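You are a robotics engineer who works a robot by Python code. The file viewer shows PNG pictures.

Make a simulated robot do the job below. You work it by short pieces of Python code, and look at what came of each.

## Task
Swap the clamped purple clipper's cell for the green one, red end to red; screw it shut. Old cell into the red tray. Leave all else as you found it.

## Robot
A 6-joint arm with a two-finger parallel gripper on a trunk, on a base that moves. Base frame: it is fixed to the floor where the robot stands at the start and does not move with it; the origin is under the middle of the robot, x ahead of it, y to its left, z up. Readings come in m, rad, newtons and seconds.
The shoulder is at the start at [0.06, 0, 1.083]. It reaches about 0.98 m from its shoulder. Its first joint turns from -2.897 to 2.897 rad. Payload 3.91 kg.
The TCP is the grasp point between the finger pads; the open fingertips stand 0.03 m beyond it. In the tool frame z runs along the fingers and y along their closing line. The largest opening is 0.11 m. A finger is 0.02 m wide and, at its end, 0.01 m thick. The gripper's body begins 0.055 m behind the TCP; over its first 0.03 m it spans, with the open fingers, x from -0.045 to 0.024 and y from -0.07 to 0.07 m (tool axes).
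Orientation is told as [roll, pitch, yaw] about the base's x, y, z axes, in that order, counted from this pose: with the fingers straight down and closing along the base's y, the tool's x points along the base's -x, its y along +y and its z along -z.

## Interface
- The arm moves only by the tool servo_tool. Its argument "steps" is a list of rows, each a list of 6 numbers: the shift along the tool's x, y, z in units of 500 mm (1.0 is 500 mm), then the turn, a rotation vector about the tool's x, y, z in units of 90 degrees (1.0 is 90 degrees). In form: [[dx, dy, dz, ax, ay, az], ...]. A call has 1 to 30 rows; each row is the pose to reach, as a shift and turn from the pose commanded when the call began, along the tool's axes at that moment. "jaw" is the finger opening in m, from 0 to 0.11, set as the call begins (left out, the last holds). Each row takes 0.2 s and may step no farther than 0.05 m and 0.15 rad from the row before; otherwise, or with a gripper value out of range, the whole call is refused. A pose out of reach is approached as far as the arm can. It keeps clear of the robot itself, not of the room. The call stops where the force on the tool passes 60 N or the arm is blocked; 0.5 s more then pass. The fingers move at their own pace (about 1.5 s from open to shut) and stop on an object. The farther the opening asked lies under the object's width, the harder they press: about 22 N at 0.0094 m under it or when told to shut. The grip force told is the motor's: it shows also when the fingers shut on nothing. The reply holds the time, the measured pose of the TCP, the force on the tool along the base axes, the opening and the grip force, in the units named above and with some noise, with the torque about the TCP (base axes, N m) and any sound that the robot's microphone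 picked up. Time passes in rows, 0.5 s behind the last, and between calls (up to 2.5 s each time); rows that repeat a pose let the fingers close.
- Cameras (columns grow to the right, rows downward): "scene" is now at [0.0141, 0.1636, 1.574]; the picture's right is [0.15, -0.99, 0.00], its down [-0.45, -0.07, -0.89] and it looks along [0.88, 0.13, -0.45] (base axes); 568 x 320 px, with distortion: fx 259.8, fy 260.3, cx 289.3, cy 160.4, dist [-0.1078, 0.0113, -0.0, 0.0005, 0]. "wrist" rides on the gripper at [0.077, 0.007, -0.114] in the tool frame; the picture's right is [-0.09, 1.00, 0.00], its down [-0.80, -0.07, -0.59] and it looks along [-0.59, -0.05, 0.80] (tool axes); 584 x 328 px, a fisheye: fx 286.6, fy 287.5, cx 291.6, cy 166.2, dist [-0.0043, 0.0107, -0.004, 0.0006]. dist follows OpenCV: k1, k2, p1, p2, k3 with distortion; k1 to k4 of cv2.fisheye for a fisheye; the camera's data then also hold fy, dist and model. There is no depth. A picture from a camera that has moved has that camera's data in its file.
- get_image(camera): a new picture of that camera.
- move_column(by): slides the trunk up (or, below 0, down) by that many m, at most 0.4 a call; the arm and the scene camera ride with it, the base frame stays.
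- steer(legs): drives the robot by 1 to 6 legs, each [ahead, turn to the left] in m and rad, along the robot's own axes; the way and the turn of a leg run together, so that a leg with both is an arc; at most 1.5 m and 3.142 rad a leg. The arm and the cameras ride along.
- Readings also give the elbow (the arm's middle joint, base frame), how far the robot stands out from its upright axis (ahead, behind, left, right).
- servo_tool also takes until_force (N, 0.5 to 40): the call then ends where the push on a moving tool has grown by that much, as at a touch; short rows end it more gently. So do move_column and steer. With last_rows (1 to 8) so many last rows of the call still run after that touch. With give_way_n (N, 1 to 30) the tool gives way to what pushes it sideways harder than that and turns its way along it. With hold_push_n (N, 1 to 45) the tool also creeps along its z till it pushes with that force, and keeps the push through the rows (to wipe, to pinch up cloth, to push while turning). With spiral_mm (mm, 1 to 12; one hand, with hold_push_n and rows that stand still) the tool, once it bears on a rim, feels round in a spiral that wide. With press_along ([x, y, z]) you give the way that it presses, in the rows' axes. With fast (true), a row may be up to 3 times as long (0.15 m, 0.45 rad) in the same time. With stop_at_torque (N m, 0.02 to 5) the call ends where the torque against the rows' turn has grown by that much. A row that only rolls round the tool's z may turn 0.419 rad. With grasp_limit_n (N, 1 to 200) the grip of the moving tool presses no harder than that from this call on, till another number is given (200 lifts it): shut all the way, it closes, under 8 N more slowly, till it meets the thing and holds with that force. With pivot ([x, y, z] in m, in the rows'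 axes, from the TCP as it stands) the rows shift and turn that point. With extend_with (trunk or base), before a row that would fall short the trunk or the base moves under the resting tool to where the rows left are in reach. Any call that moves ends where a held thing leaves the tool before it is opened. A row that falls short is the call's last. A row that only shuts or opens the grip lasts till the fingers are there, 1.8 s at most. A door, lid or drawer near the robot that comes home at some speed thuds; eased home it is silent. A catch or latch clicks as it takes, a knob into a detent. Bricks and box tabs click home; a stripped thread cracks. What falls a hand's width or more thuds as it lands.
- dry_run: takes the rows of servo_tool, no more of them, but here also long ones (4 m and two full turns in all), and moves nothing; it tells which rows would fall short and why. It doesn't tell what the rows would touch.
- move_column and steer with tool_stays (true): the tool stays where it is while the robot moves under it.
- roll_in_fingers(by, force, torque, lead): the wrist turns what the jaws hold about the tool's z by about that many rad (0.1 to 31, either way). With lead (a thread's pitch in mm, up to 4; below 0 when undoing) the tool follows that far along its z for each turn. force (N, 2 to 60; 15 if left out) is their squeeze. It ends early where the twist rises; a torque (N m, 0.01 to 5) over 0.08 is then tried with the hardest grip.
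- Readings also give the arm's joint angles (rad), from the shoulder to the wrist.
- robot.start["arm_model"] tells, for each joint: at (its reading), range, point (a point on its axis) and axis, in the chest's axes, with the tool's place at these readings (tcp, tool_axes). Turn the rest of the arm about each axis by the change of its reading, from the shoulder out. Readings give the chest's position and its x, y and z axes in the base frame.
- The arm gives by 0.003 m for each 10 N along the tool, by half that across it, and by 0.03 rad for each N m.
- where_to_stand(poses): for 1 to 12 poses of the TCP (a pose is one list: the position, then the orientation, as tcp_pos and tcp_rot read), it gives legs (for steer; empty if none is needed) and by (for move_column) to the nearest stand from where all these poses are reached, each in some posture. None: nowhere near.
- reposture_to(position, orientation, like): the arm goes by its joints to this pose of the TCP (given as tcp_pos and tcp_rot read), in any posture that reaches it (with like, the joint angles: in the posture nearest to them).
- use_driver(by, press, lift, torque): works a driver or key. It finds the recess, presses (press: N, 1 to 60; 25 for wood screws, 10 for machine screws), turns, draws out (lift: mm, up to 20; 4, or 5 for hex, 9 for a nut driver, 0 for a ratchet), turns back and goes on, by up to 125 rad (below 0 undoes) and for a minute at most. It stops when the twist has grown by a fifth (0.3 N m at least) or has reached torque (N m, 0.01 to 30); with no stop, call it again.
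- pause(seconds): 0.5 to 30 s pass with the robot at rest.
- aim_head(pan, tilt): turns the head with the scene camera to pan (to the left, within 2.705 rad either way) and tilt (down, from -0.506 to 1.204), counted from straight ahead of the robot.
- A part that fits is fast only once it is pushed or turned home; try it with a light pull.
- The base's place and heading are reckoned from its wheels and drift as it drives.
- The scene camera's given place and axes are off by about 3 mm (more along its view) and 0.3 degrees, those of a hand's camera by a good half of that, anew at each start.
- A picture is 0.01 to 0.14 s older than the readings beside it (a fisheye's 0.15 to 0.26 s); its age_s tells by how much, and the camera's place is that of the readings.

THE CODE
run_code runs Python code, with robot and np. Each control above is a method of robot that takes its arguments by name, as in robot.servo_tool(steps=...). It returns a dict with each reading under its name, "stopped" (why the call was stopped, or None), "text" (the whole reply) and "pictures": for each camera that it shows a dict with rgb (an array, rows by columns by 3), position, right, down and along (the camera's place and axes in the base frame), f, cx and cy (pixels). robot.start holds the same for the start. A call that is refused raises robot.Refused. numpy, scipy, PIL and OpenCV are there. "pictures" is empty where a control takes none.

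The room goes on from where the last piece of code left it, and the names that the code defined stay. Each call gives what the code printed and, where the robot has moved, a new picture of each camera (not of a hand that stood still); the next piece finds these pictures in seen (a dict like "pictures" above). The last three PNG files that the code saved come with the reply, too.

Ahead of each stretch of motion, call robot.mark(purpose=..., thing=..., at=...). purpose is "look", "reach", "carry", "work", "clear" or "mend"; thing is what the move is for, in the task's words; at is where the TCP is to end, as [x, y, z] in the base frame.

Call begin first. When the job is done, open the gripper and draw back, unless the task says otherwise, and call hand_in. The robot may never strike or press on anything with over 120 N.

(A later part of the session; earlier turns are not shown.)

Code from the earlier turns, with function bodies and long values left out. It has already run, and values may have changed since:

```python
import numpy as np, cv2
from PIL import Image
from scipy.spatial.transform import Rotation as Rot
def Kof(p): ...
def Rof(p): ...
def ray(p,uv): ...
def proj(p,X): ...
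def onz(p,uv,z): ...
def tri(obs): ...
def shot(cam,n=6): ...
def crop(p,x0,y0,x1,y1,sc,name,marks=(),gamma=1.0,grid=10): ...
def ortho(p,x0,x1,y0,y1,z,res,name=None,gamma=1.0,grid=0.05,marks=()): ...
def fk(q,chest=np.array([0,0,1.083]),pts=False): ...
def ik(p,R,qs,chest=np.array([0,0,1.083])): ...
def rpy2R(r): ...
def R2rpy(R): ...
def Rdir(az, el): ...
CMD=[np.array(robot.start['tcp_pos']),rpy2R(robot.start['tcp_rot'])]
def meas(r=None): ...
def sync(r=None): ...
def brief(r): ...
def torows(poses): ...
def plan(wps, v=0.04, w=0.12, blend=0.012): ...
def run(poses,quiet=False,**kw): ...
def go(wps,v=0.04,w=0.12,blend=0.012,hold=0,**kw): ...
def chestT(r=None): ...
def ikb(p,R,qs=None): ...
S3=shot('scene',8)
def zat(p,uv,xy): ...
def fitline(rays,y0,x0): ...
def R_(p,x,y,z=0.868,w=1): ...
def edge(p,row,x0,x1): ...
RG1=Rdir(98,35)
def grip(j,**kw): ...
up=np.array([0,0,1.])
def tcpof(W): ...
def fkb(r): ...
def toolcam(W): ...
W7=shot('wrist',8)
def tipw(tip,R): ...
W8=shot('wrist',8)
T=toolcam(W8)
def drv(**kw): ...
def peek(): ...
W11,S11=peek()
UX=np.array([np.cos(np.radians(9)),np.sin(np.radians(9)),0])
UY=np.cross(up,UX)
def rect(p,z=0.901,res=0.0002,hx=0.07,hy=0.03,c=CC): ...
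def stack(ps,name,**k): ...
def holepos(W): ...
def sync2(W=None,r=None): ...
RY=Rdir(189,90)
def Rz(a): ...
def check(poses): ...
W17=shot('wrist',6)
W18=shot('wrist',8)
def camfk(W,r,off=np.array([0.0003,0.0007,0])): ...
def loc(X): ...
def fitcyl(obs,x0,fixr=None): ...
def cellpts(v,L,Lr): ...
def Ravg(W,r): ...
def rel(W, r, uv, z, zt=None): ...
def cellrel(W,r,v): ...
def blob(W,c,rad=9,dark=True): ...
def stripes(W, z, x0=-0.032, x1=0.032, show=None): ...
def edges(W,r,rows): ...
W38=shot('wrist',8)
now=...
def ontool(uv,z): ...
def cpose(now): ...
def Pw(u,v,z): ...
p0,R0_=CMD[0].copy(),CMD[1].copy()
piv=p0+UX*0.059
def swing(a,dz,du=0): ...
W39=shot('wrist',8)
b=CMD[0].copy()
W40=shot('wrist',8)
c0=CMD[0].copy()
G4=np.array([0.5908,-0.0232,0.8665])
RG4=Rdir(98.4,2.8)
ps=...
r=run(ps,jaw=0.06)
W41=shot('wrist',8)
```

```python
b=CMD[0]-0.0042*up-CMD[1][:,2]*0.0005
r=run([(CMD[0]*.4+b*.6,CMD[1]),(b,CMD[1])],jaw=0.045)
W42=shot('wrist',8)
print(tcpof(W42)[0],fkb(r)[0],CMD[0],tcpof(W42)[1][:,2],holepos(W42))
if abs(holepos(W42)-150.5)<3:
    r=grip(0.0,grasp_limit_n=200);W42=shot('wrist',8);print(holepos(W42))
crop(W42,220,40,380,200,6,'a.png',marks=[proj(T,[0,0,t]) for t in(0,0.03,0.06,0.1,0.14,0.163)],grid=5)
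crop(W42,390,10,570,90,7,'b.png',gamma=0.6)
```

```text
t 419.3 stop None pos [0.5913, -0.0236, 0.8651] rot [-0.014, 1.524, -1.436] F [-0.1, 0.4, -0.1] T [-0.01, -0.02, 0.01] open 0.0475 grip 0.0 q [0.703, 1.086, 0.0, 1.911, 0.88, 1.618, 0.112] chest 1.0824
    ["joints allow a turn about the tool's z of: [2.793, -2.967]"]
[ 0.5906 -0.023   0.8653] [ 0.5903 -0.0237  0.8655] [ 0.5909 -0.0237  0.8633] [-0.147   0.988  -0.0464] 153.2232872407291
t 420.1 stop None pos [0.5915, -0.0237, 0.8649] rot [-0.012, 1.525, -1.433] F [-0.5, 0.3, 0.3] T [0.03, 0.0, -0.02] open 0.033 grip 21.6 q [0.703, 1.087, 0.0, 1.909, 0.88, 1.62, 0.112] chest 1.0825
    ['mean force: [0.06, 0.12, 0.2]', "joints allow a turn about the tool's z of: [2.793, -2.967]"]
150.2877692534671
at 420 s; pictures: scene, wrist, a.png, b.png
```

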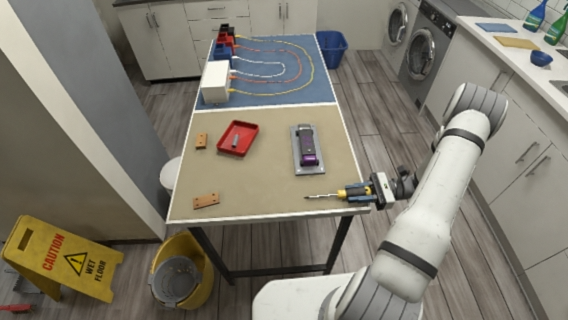

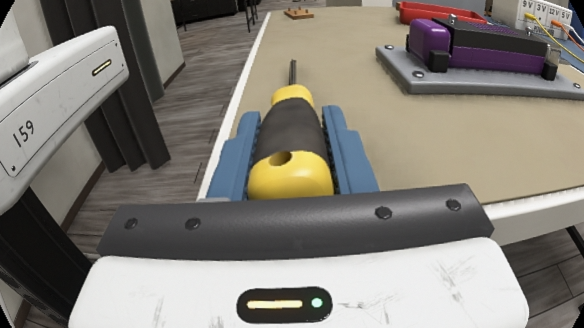

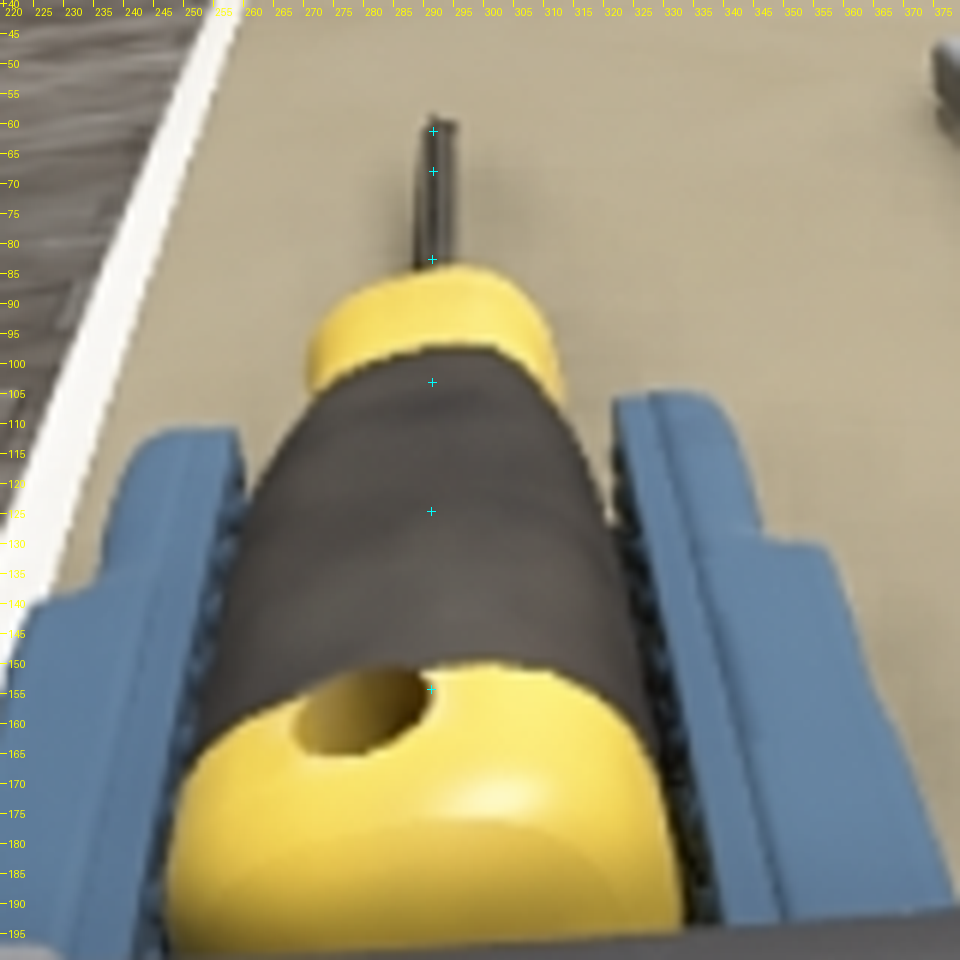

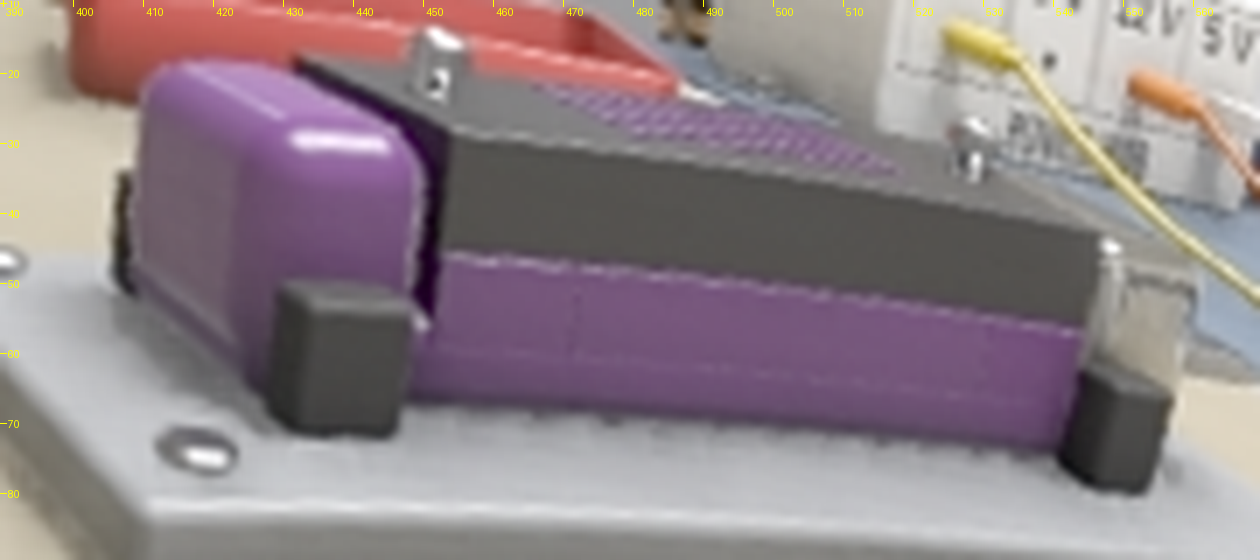

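```python
c0=CMD[0].copy();sync2(W42);CMD[0]=(CMD[0]+c0)/2
A2=np.array([0.8162,0.1440,1.080])
wp=[(CMD[0]+0.05*up,Rdir(98.4,7)),tipw([0.62,0.13,0.945],Rdir(99,38)@Rz(-0.3)),tipw([0.72,0.135,0.95],Rdir(99,68)@Rz(-0.95)),(A2+0.018*up,RY),(A2,RY)]
ps=plan(wp,v=0.038,w=0.125,blend=0.012);check(ps)
robot.mark(purpose='carry',thing='screwdriver to the far cover screw',at=list(A2))
r=run(ps)
W43,S43=peek();print(tcpof(W43)[0],fkb(r)[0],CMD[0])
```

```text
rows 22 min [-0.0586  0.3655  0.      1.3863  0.      1.1573  0.0603] max [0.7015 1.0507 0.     2.0244 0.8795 1.6102 0.3052] step [0.0514 0.1106 0.     0.0609 0.069  0.0489 0.0389]
t 425.0 stop None pos [0.8164, 0.1443, 1.0811] rot [-0.004, -0.004, 0.159] F [0.7, 0.2, -1.4] T [0.0, 0.0, 0.03] open 0.033 grip 21.7 q [-0.059, 0.579, 0.0, 1.398, -0.005, 1.161, 0.063] chest 1.0825
    ["joints allow a turn about the tool's z of: [2.793, -2.967]"]
[0.8167 0.1452 1.0804] [0.8167 0.1435 1.0802] [0.8162 0.144  1.08  ]
at 425 s; pictures: scene, wrist, a.png, b.png
```

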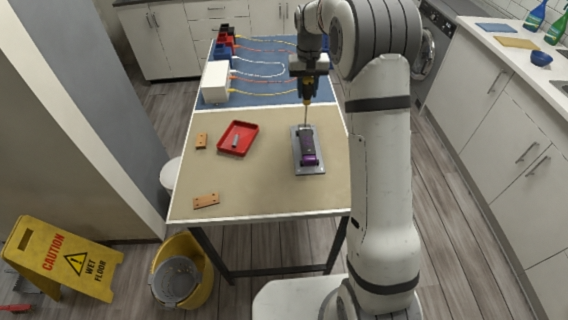

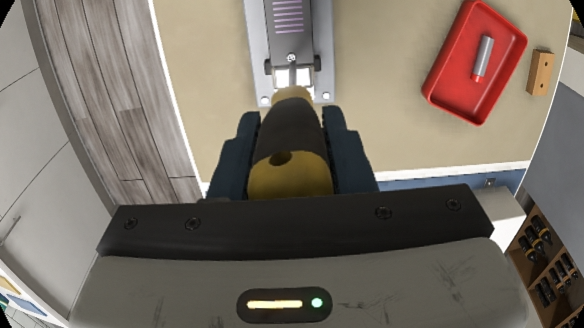

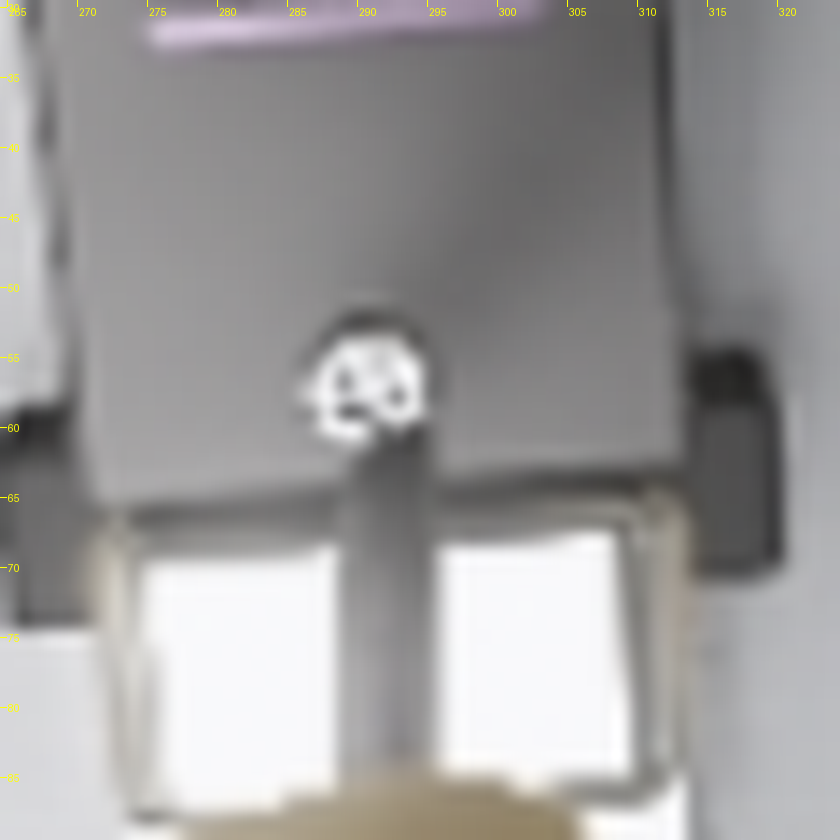

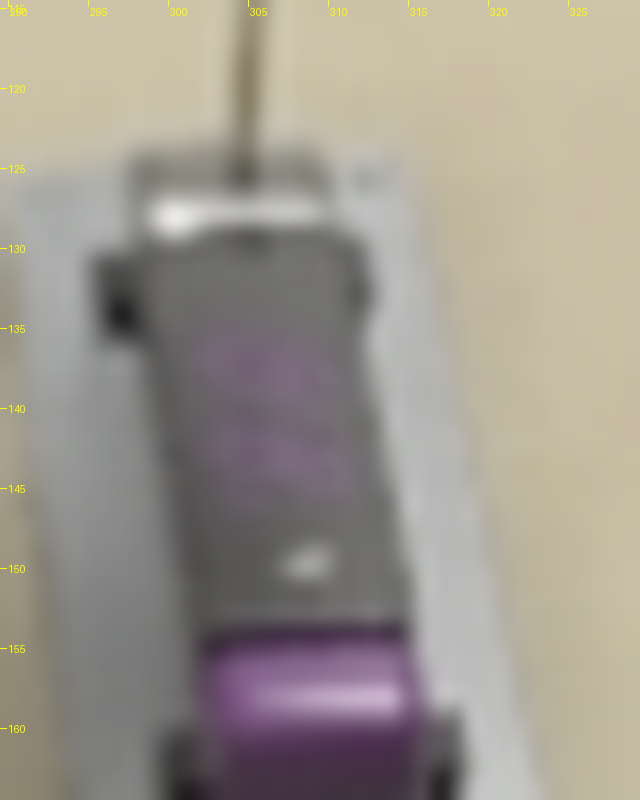

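```python
b=CMD[0]+RY[:,0]*0.0011-RY[:,1]*0.0012-0.004*up
robot.mark(purpose='work',thing='far cover screw',at=list(b))
r=run([(b,RY)])
W44=shot('wrist',6);crop(W44,270,40,315,80,14,'c.png',grid=5,gamma=0.8)
r=drv(by=60,press=10,lift=4);tot2=r['turned']
W45,S45=peek()
```

```text
t 425.4 stop None pos [0.8151, 0.1431, 1.0748] rot [-0.004, -0.003, 0.157] F [-0.2, 0.4, -1.3] T [-0.03, 0.02, -0.02] open 0.033 grip 22.5 q [-0.058, 0.578, 0.0, 1.414, -0.003, 1.148, 0.061] chest 1.0824
    ["joints allow a turn about the tool's z of: [2.793, -2.967]"]
t 479.0 stop None pos [0.8184, 0.1433, 1.0719] rot [-0.006, 0.002, -1.977] F [0.6, 0.0, -1.6] T [-0.02, -0.02, 0.01] open 0.033 grip 21.6 q [-0.054, 0.588, 0.0, 1.403, 0.005, 1.154, 2.192] chest 1.0824
    ['turned: 12.008']
fk [0.8168 0.1423 1.0729]
at 479 s; pictures: scene, wrist, c.png, a.png, b.png
```

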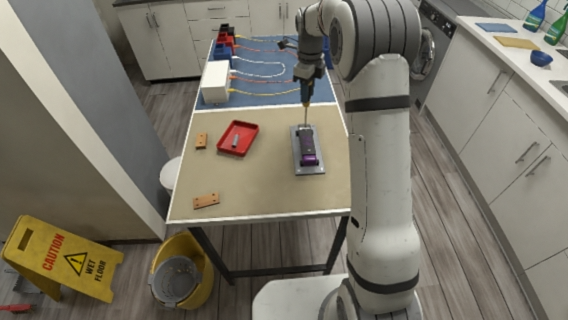

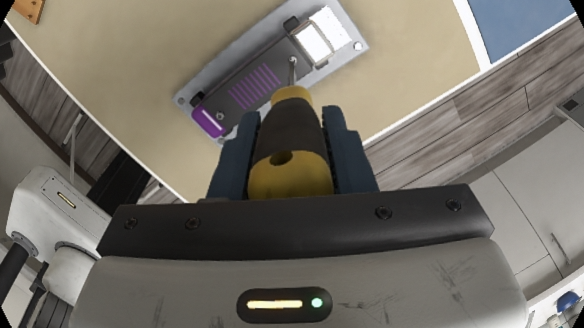

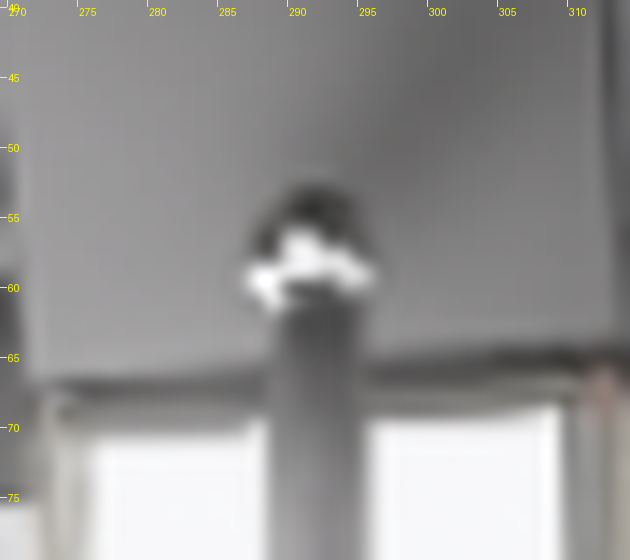

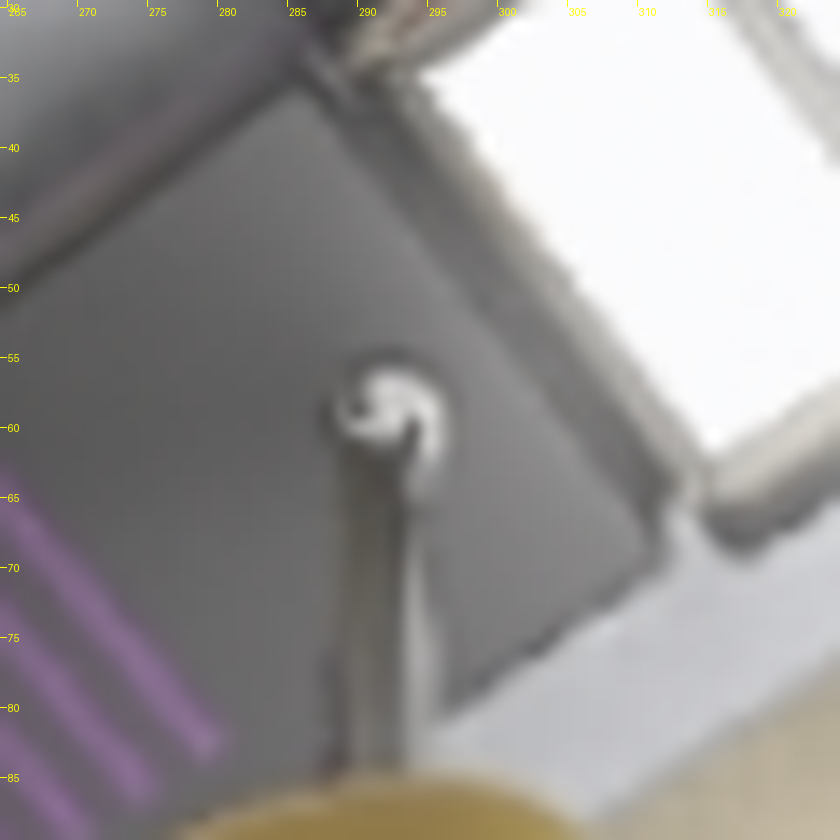

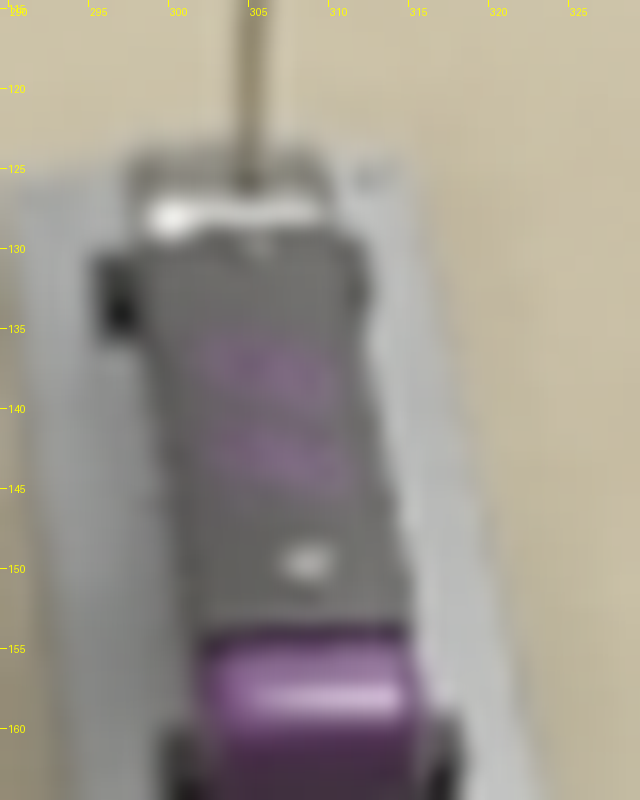

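```python
for i in range(3):
    r=drv(by=40,press=10,lift=4);tot2+=r['turned']
    if r['stopped'] or tot2>42: break
print(tot2)
W46,S46=peek();print(holepos(W46))
stack([W8,W45,W46],'c.png')
```

```text
t 527.7 stop None pos [0.8156, 0.1433, 1.071] rot [0.001, 0.002, -1.634] F [-0.5, 0.3, -0.3] T [-0.01, 0.01, -0.02] open 0.0328 grip 22.5 q [-0.056, 0.585, 0.0, 1.415, 0.002, 1.141, 1.848] chest 1.0824
    ['turned: 15.935']
fk [0.8156 0.1427 1.0704]
t 546.1 stop the twist has grown pos [0.817, 0.1432, 1.0649] rot [-0.006, 0.003, 1.321] F [-1.2, 0.7, 1.2] T [-0.03, 0.16, -0.06] open 0.033 grip 22.0 q [-0.059, 0.592, 0.0, 1.421, -0.005, 1.126, -1.101] chest 1.0823
    ['turned: 3.281']
fk [0.8162 0.1434 1.0642]
31.223999999999997
151.41703685916676
at 546 s; pictures: scene, wrist, a.png, b.png, c.png
```

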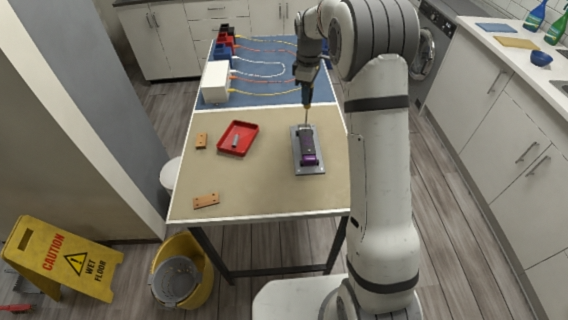

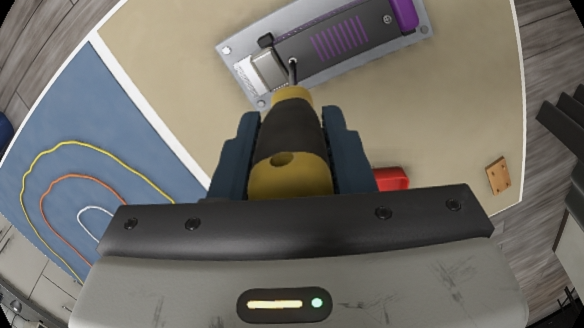

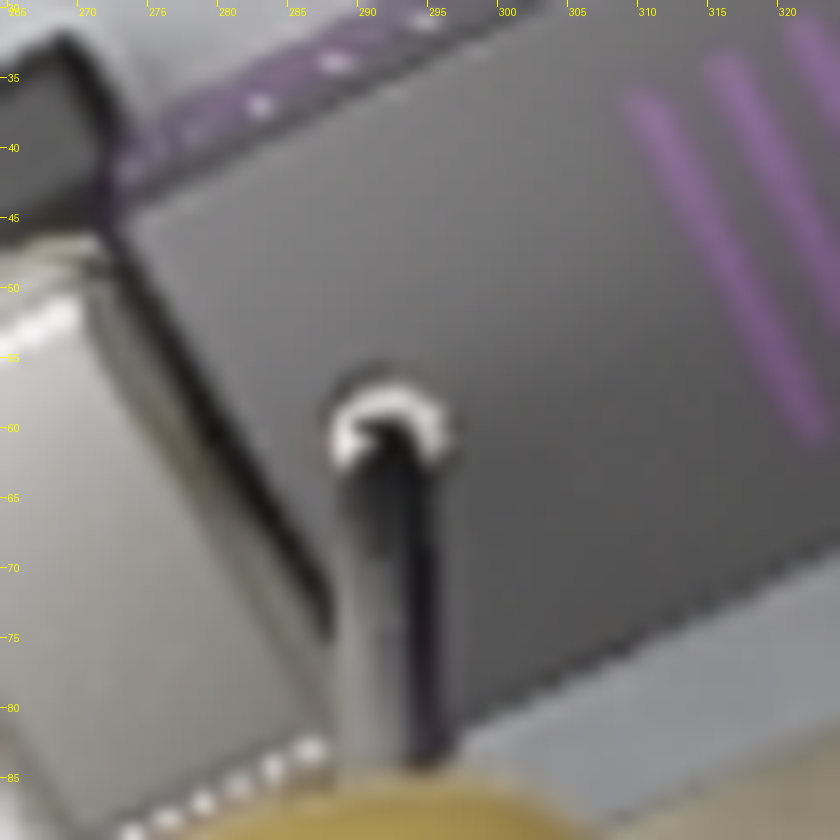

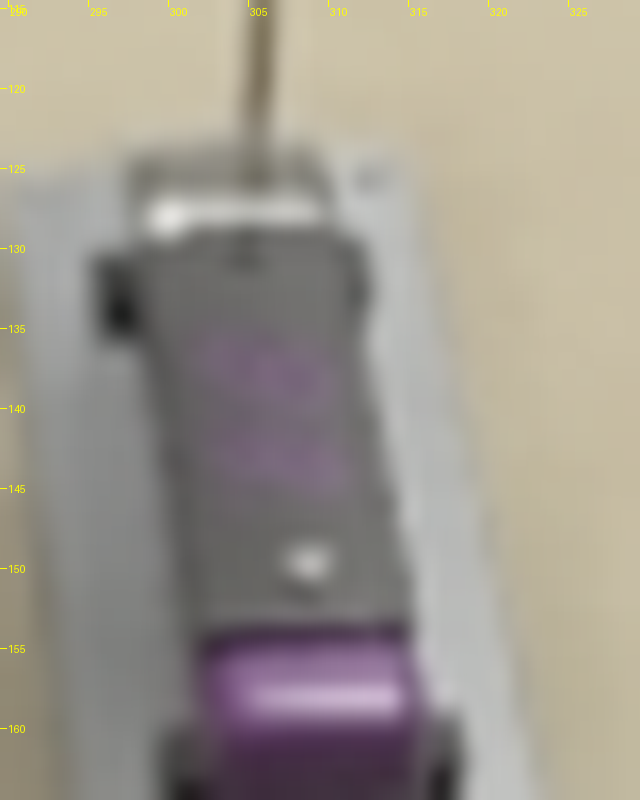

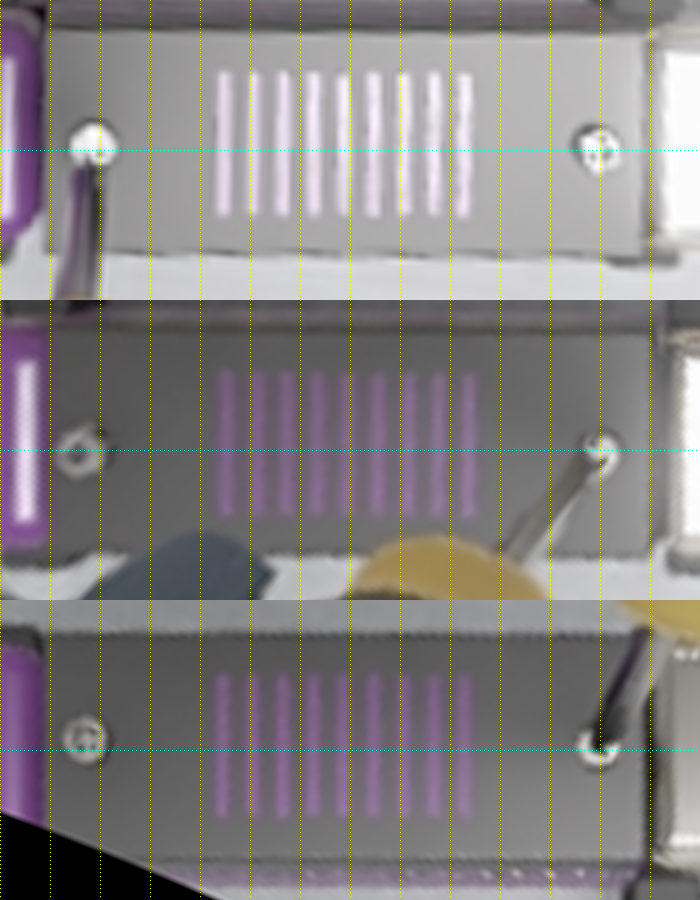

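```python
print(sync2(W46))
RS=Rdir(180+np.degrees(1.321),90)
A1=np.array([0.7177,0.1283,1.077])
robot.mark(purpose='carry',thing='screwdriver to the near cover screw',at=list(A1))
r=go([(np.r_[CMD[0][:2],1.092],CMD[1]),(np.r_[A1[:2],1.092],RS),(A1,RS)],v=0.022,blend=0.005)
W47,S47=peek();print(tcpof(W47)[0],fkb(r)[0],CMD[0])
stack([W8,W11,W47],'c.png')
```

```text
(array([0.8164, 0.1444, 1.0645]), array([-0.0048,  0.0025,  1.322 ]))
t 548.3 stop None pos [0.7171, 0.1279, 1.074] rot [-0.012, 0.0, 1.321] F [-0.4, -0.8, -1.2] T [0.01, -0.03, -0.01] open 0.0329 grip 22.1 q [-0.073, 0.342, 0.0, 1.798, -0.007, 0.991, -1.084] chest 1.0824
    ["joints allow a turn about the tool's z of: [4.014, -1.92]"]
[0.7153 0.1297 1.0745] [0.7156 0.1279 1.074 ] [0.7177 0.1283 1.077 ]
at 548 s; pictures: scene, wrist, a.png, b.png, c.png
```

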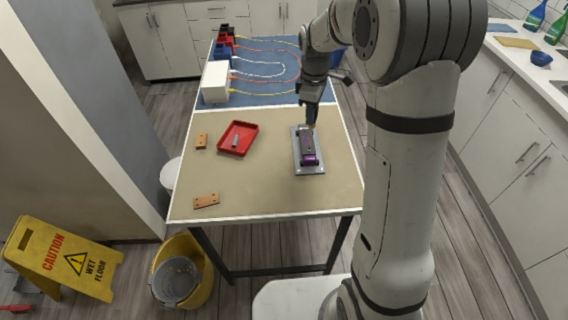

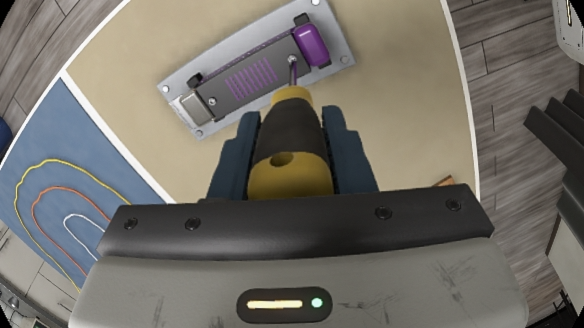

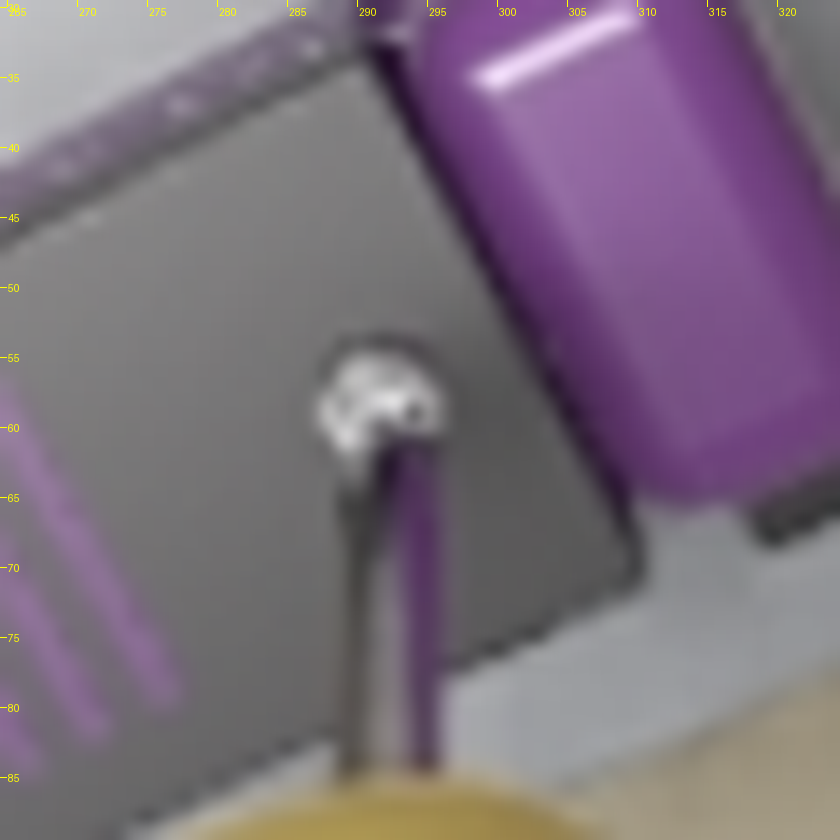

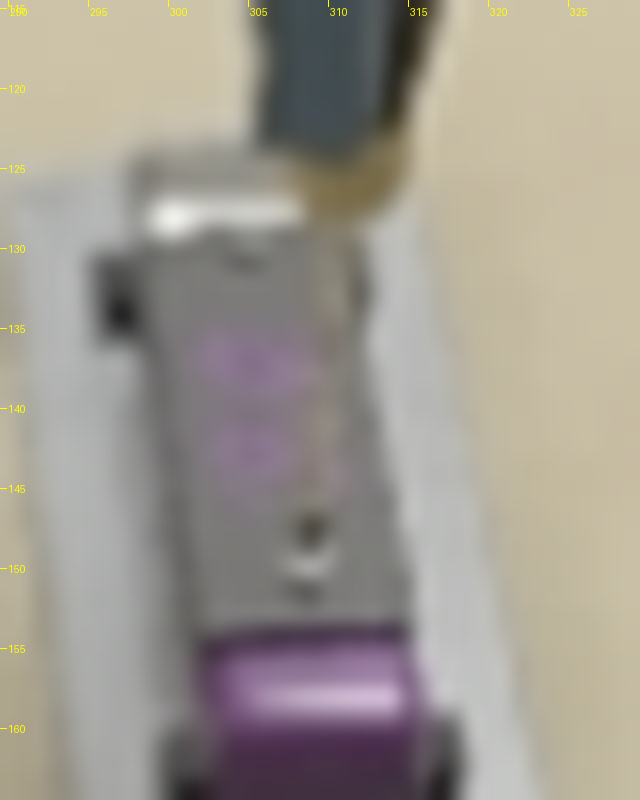

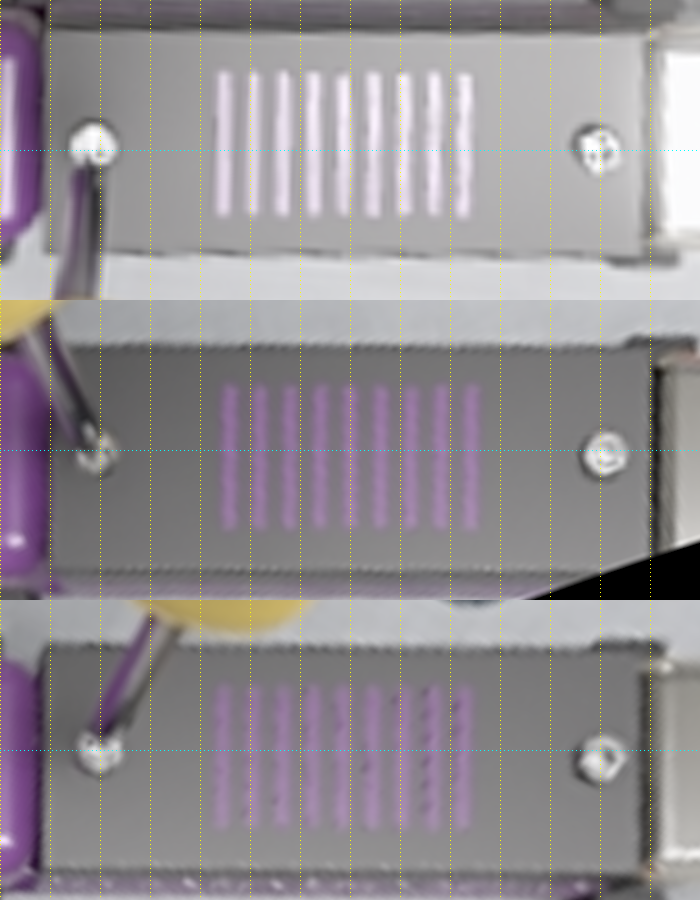

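```python
b=CMD[0]+RS[:,0]*0.0012-RS[:,1]*0.0005+0.001*up
robot.mark(purpose='work',thing='near cover screw',at=list(b))
r=run([(b,RS)])
tot1=0
for i in range(4):
    r=drv(by=45,press=10,lift=4);tot1+=r['turned']
    if r['stopped'] or tot1>42: break
print(tot1)
W48,S48=peek();print(holepos(W48))
stack([W8,W47,W48],'c.png')
```

```text
t 548.8 stop None pos [0.7164, 0.1269, 1.0781] rot [-0.014, 0.0, 1.319] F [0.7, -0.4, -1.5] T [0.02, 0.0, 0.0] open 0.0329 grip 21.6 q [-0.07, 0.34, 0.0, 1.796, -0.007, 0.995, -1.086] chest 1.0825
    ["joints allow a turn about the tool's z of: [4.014, -1.92]"]
t 603.9 stop None pos [0.7158, 0.1269, 1.0722] rot [0.002, 0.007, -1.968] F [-0.5, -0.9, -0.9] T [0.03, -0.01, -0.01] open 0.0327 grip 22.6 q [-0.065, 0.346, 0.0, 1.798, 0.005, 0.993, 2.189] chest 1.0824
    ['turned: 13.404']
fk [0.7156 0.1259 1.0721]
t 653.5 stop None pos [0.7168, 0.1267, 1.0705] rot [0.008, -0.004, -1.62] F [1.2, -1.0, 0.0] T [0.03, 0.0, -0.03] open 0.0326 grip 22.0 q [-0.07, 0.346, 0.0, 1.803, -0.007, 0.984, 1.854] chest 1.0824
    ['turned: 15.935']
fk [0.7155 0.1263 1.0704]
t 669.6 stop the twist has grown pos [0.7168, 0.1277, 1.0648] rot [-0.012, -0.014, 1.086] F [0.5, -0.1, 1.5] T [0.0, -0.04, 0.0] open 0.0326 grip 21.5 q [-0.068, 0.349, 0.0, 1.817, 0.003, 0.958, -0.86] chest 1.0823
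    ['turned: 3.683']
fk [0.715  0.127  1.0644]
33.022
152.53224489795917
at 670 s; pictures: scene, wrist, a.png, b.png, c.png
```

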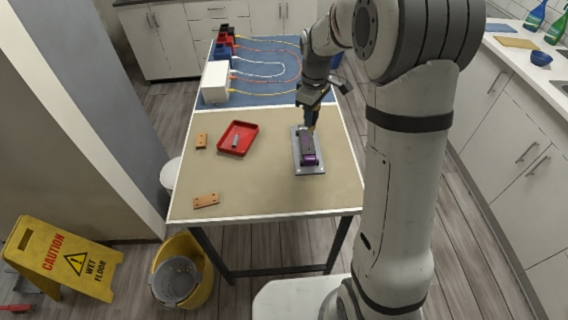

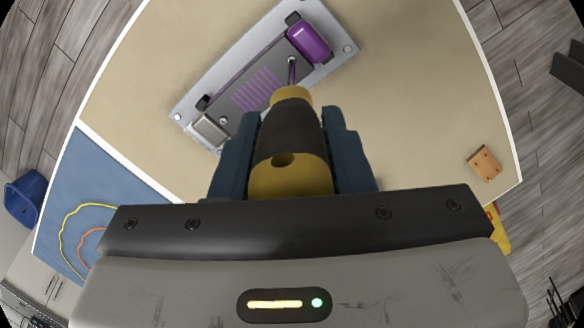

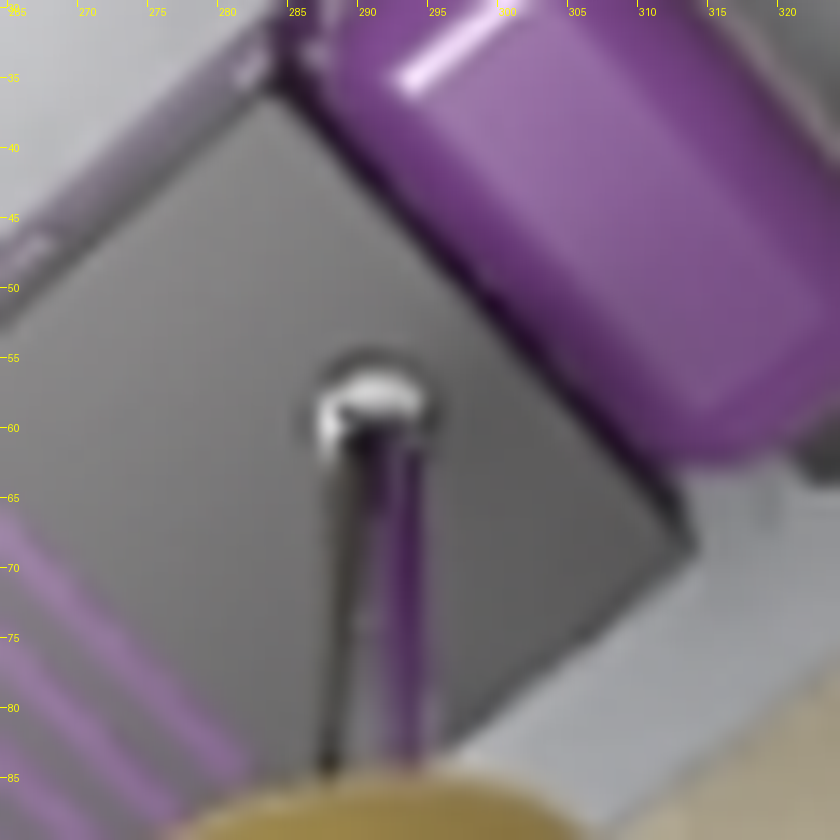

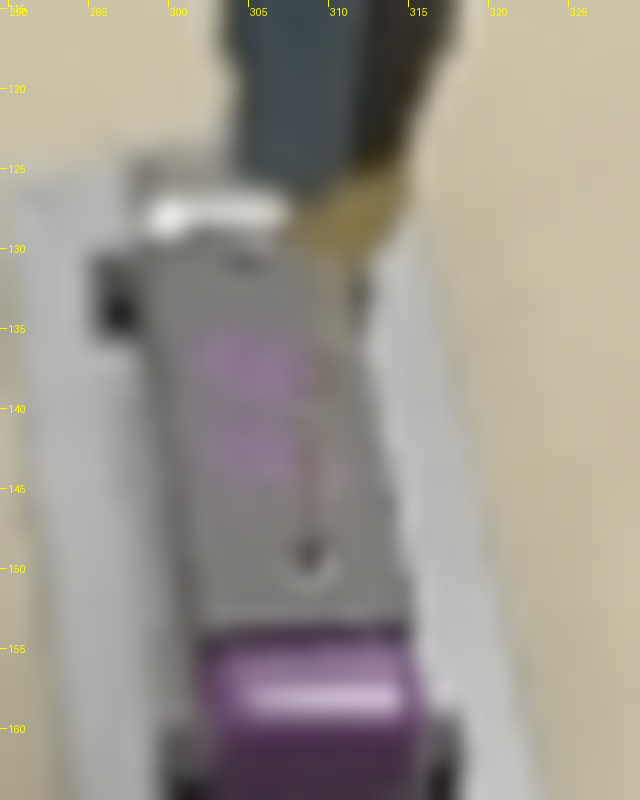

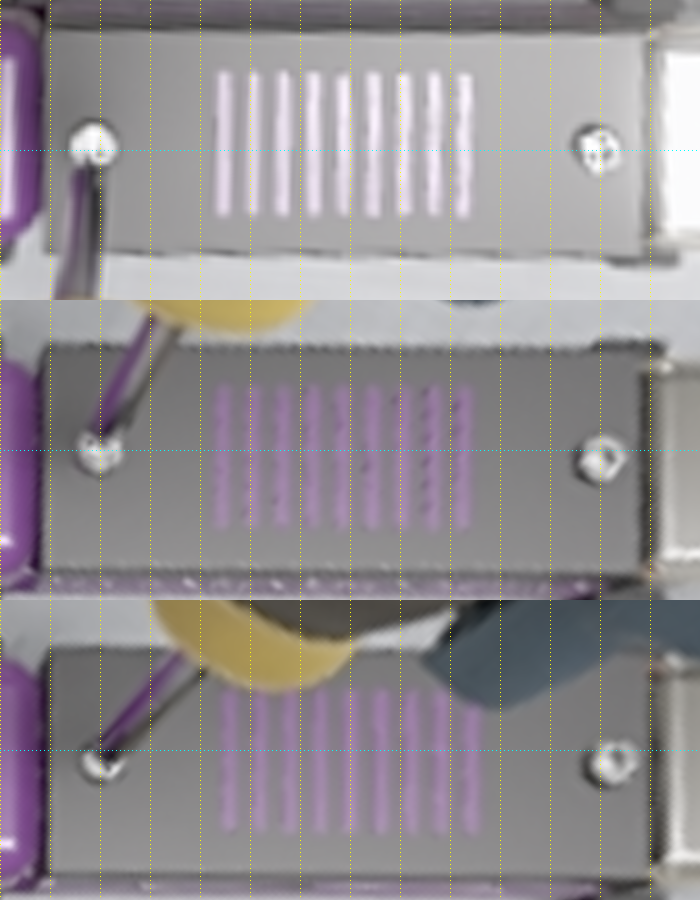

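```python
print(sync2(W48))
G3=np.array([0.592,-0.023,0.8665]);RG3=Rdir(98.3,2.7)
wp=[(CMD[0]+0.03*up,CMD[1]),tipw([0.68,0.13,0.95],Rdir(99,80)@Rz(-1.7)),tipw([0.645,0.13,0.95],Rdir(99,60)@Rz(-0.85)),tipw([0.61,0.13,0.935],Rdir(99,33)@Rz(-0.1)),(G3+0.04*up,Rdir(98.3,6)),(G3+0.006*up,RG3)]
ps=plan(wp,v=0.04,w=0.135,blend=0.008);check(ps)
robot.mark(purpose='carry',thing='screwdriver',at=list(G3))
r=run(ps)
r=run([(G3+z*up,RG3) for z in(0.004,0.002,0.0005,-0.0005,-0.0015,-0.0025,-0.0035)],until_force=2)
W49=shot('wrist',8);print(tcpof(W49)[0],fkb(r)[0],holepos(W49))
Image.fromarray(np.vstack([np.array(Image.fromarray((255*(W['rgb'][8:68,400:560]/255)**.65).astype(np.uint8)).resize((1280,480),Image.LANCZOS)) for W in(W7,W49)])).save('a.png')
```

```text
(array([0.7158, 0.1278, 1.0646]), array([-0.0117, -0.0133,  1.0855]))
rows 27 min [-0.069   0.2333  0.      1.7753  0.003   0.992  -0.8584] max [0.7006 1.0686 0.     2.0267 0.8852 1.6218 0.3996] step [0.041  0.1343 0.     0.0382 0.0509 0.0659 0.0968]
t 676.1 stop None pos [0.595, -0.024, 0.8738] rot [-0.022, 1.521, -1.449] F [-1.2, -0.1, -0.9] T [0.0, -0.01, 0.02] open 0.0326 grip 22.1 q [0.7, 1.066, 0.0, 1.915, 0.887, 1.623, 0.126] chest 1.0825
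    ["joints allow a turn about the tool's z of: [2.793, -3.142]"]
t 678.2 stop stopped in row 7: the force on the tool changed by as much as was asked; the commanded pose now lies on the row's line, as far along as the tool got pos [0.5924, -0.0242, 0.8646] rot [-0.021, 1.524, -1.449] F [-0.2, -0.7, 1.2] T [0.02, 0.0, -0.01] open 0.0326 grip 21.5 q [0.703, 1.086, 0.0, 1.908, 0.883, 1.616, 0.115] chest 1.0824
    ["joints allow a turn about the tool's z of: [2.793, -2.967]", "stopped in row 7: the force on the tool changed by as much as was asked; the commanded pose now lies on the row's line, as far along as the tool got"]
[ 0.591  -0.0228  0.8635] [ 0.5919 -0.0241  0.8651] 152.41180890611406
at 678 s; pictures: scene, wrist, a.png
```

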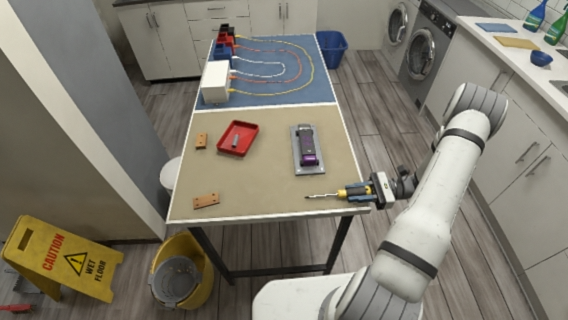

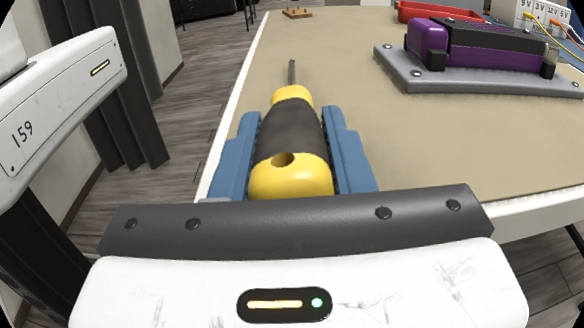

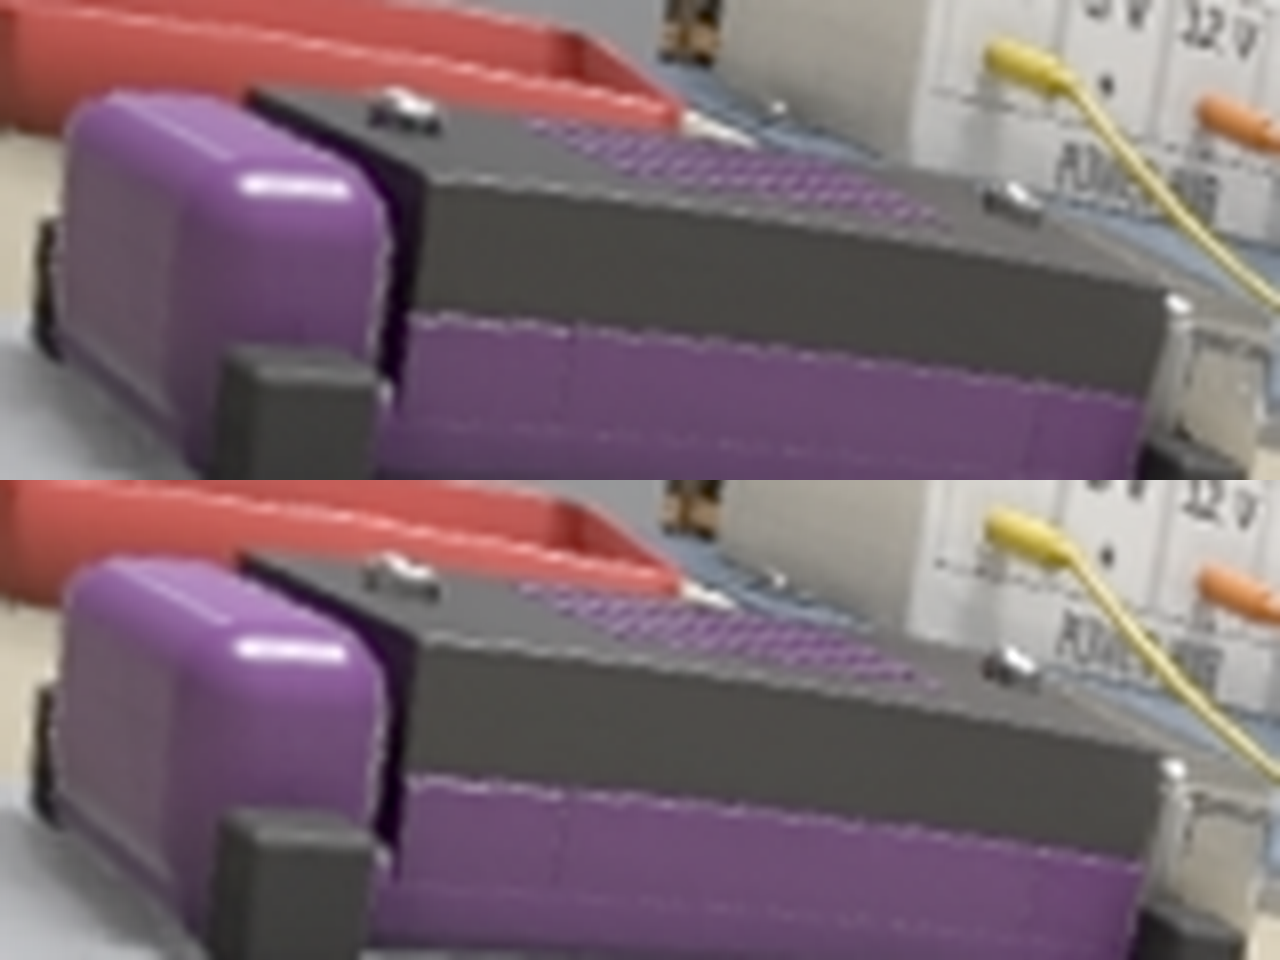

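```python
print(sync2(W49))
G2=np.array([0.593,-0.033,0.881]);RG2=Rdir(98.3,35)
robot.mark(purpose='reach',thing='screwdriver',at=list(G2))
r=grip(0.047)
r=go([(G2,RG2)],v=0.02,w=0.09)
print(fkb(r)[0])
r=grip(0.0)
if 0.031<r['opening']<0.036:
    G1=np.array([0.5675,0.080,0.881])
    robot.mark(purpose='carry',thing='screwdriver',at=list(G1))
    r=go([(G2+0.018*up,RG2),(G1+0.018*up,RG1),(G1+0.005*up,RG1)],v=0.022,blend=0.006)
    r=run([(G1+z*up,RG1) for z in(0.003,0.0015,0.0,-0.001,-0.002,-0.003)],until_force=2)
    print(fkb(r)[0])
```

```text
(array([ 0.592 , -0.0235,  0.8646]), array([-0.0235,  1.523 , -1.4506]))
t 679.0 stop None pos [0.5925, -0.0242, 0.8644] rot [-0.021, 1.524, -1.449] F [-0.3, 0.2, 0.8] T [-0.02, -0.02, -0.01] open 0.0475 grip 0.1 q [0.703, 1.087, 0.0, 1.908, 0.883, 1.616, 0.115] chest 1.0824
    ['mean force: [-0.27, 0.09, 0.68]', "joints allow a turn about the tool's z of: [2.793, -2.967]"]
t 681.2 stop None pos [0.595, -0.0327, 0.8817] rot [0.004, 0.962, -1.422] F [0.7, -0.3, -0.3] T [0.07, -0.01, 0.01] open 0.0475 grip 0.1 q [0.654, 0.771, 0.0, 2.086, 0.806, 1.147, 0.248] chest 1.0824
    ["joints allow a turn about the tool's z of: [2.618, -3.142]"]
[ 0.5929 -0.0325  0.8813]
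t 682.4 stop None pos [0.5951, -0.0328, 0.8817] rot [0.003, 0.962, -1.423] F [0.6, -1.7, 0.5] T [-0.02, 0.03, 0.0] open 0.033 grip 21.9 q [0.654, 0.771, 0.0, 2.086, 0.806, 1.147, 0.25] chest 1.0825
    ['mean force: [-0.22, 0.17, 0.8]', "joints allow a turn about the tool's z of: [2.618, -3.142]"]
t 684.6 stop None pos [0.5669, 0.0806, 0.8869] rot [0.003, 0.959, -1.423] F [-0.2, -0.5, -0.6] T [-0.04, -0.01, 0.01] open 0.0326 grip 21.7 q [0.426, 0.702, 0.0, 2.292, 1.072, 1.026, 0.159] chest 1.0825
    ["joints allow a turn about the tool's z of: [2.793, -3.142]"]
t 686.0 stop stopped in row 4: the force on the tool changed by as much as was asked; the commanded pose now lies on the row's line, as far along as the tool got pos [0.5678, 0.0798, 0.8811] rot [0.003, 0.963, -1.426] F [0.1, 0.0, 0.9] T [-0.02, 0.01, -0.03] open 0.0326 grip 21.9 q [0.426, 0.716, 0.0, 2.286, 1.079, 1.023, 0.148] chest 1.0824
    ["joints allow a turn about the tool's z of: [2.793, -3.142]", "stopped in row 4: the force on the tool changed by as much as was asked; the commanded pose now lies on the row's line, as far along as the tool got"]
[0.5674 0.0793 0.8811]
at 686 s; pictures: scene, wrist
```

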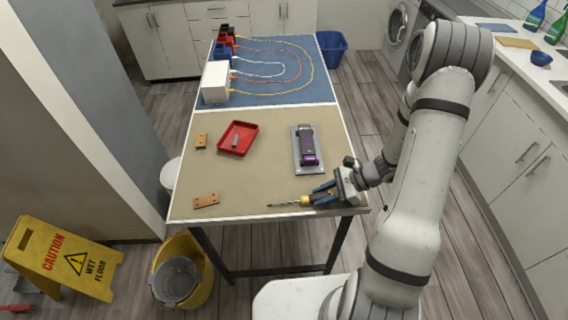

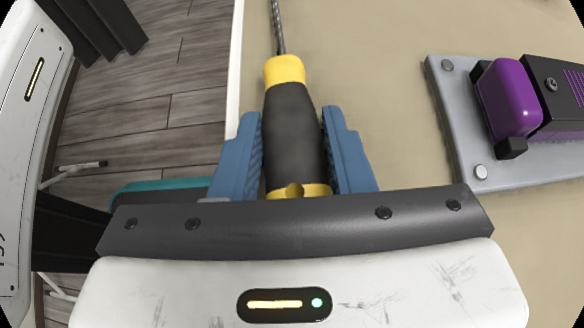

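```python
sync2()
end=np.array([0.56,-0.06,1.02])
robot.mark(purpose='clear',thing='screwdriver',at=list(end))
r=grip(0.055)
r=go([(CMD[0]+[0.003,-0.02,0.05],CMD[1]),(end,Rdir(98,45))],v=0.03,blend=0.012,jaw=0.09)
S50=shot('scene',8);W50=shot('wrist',4)
Image.fromarray(np.vstack([np.array(Image.fromarray(S['rgb'][105:225,165:375].astype(np.uint8)).resize((1050,600),Image.LANCZOS)) for S in(S3,S50)])).save('a.png')
```

```text
t 687.1 stop None pos [0.568, 0.0799, 0.8808] rot [0.003, 0.963, -1.426] F [0.3, 0.1, 0.2] T [0.04, -0.01, 0.06] open 0.055 grip 0.1 q [0.424, 0.716, 0.0, 2.286, 1.079, 1.023, 0.148] chest 1.0824
    ['mean force: [-0.28, 0.21, 0.43]', "joints allow a turn about the tool's z of: [2.793, -3.142]"]
t 689.4 stop None pos [0.561, -0.0593, 1.02] rot [-0.004, 0.783, -1.439] F [0.0, 0.2, -0.6] T [-0.01, -0.02, 0.0] open 0.0898 grip 0.0 q [0.707, 0.346, 0.0, 2.183, 0.618, 1.243, 0.494] chest 1.0824
    ["joints allow a turn about the tool's z of: [2.443, -3.491]"]
at 689 s; pictures: scene, wrist, a.png
```

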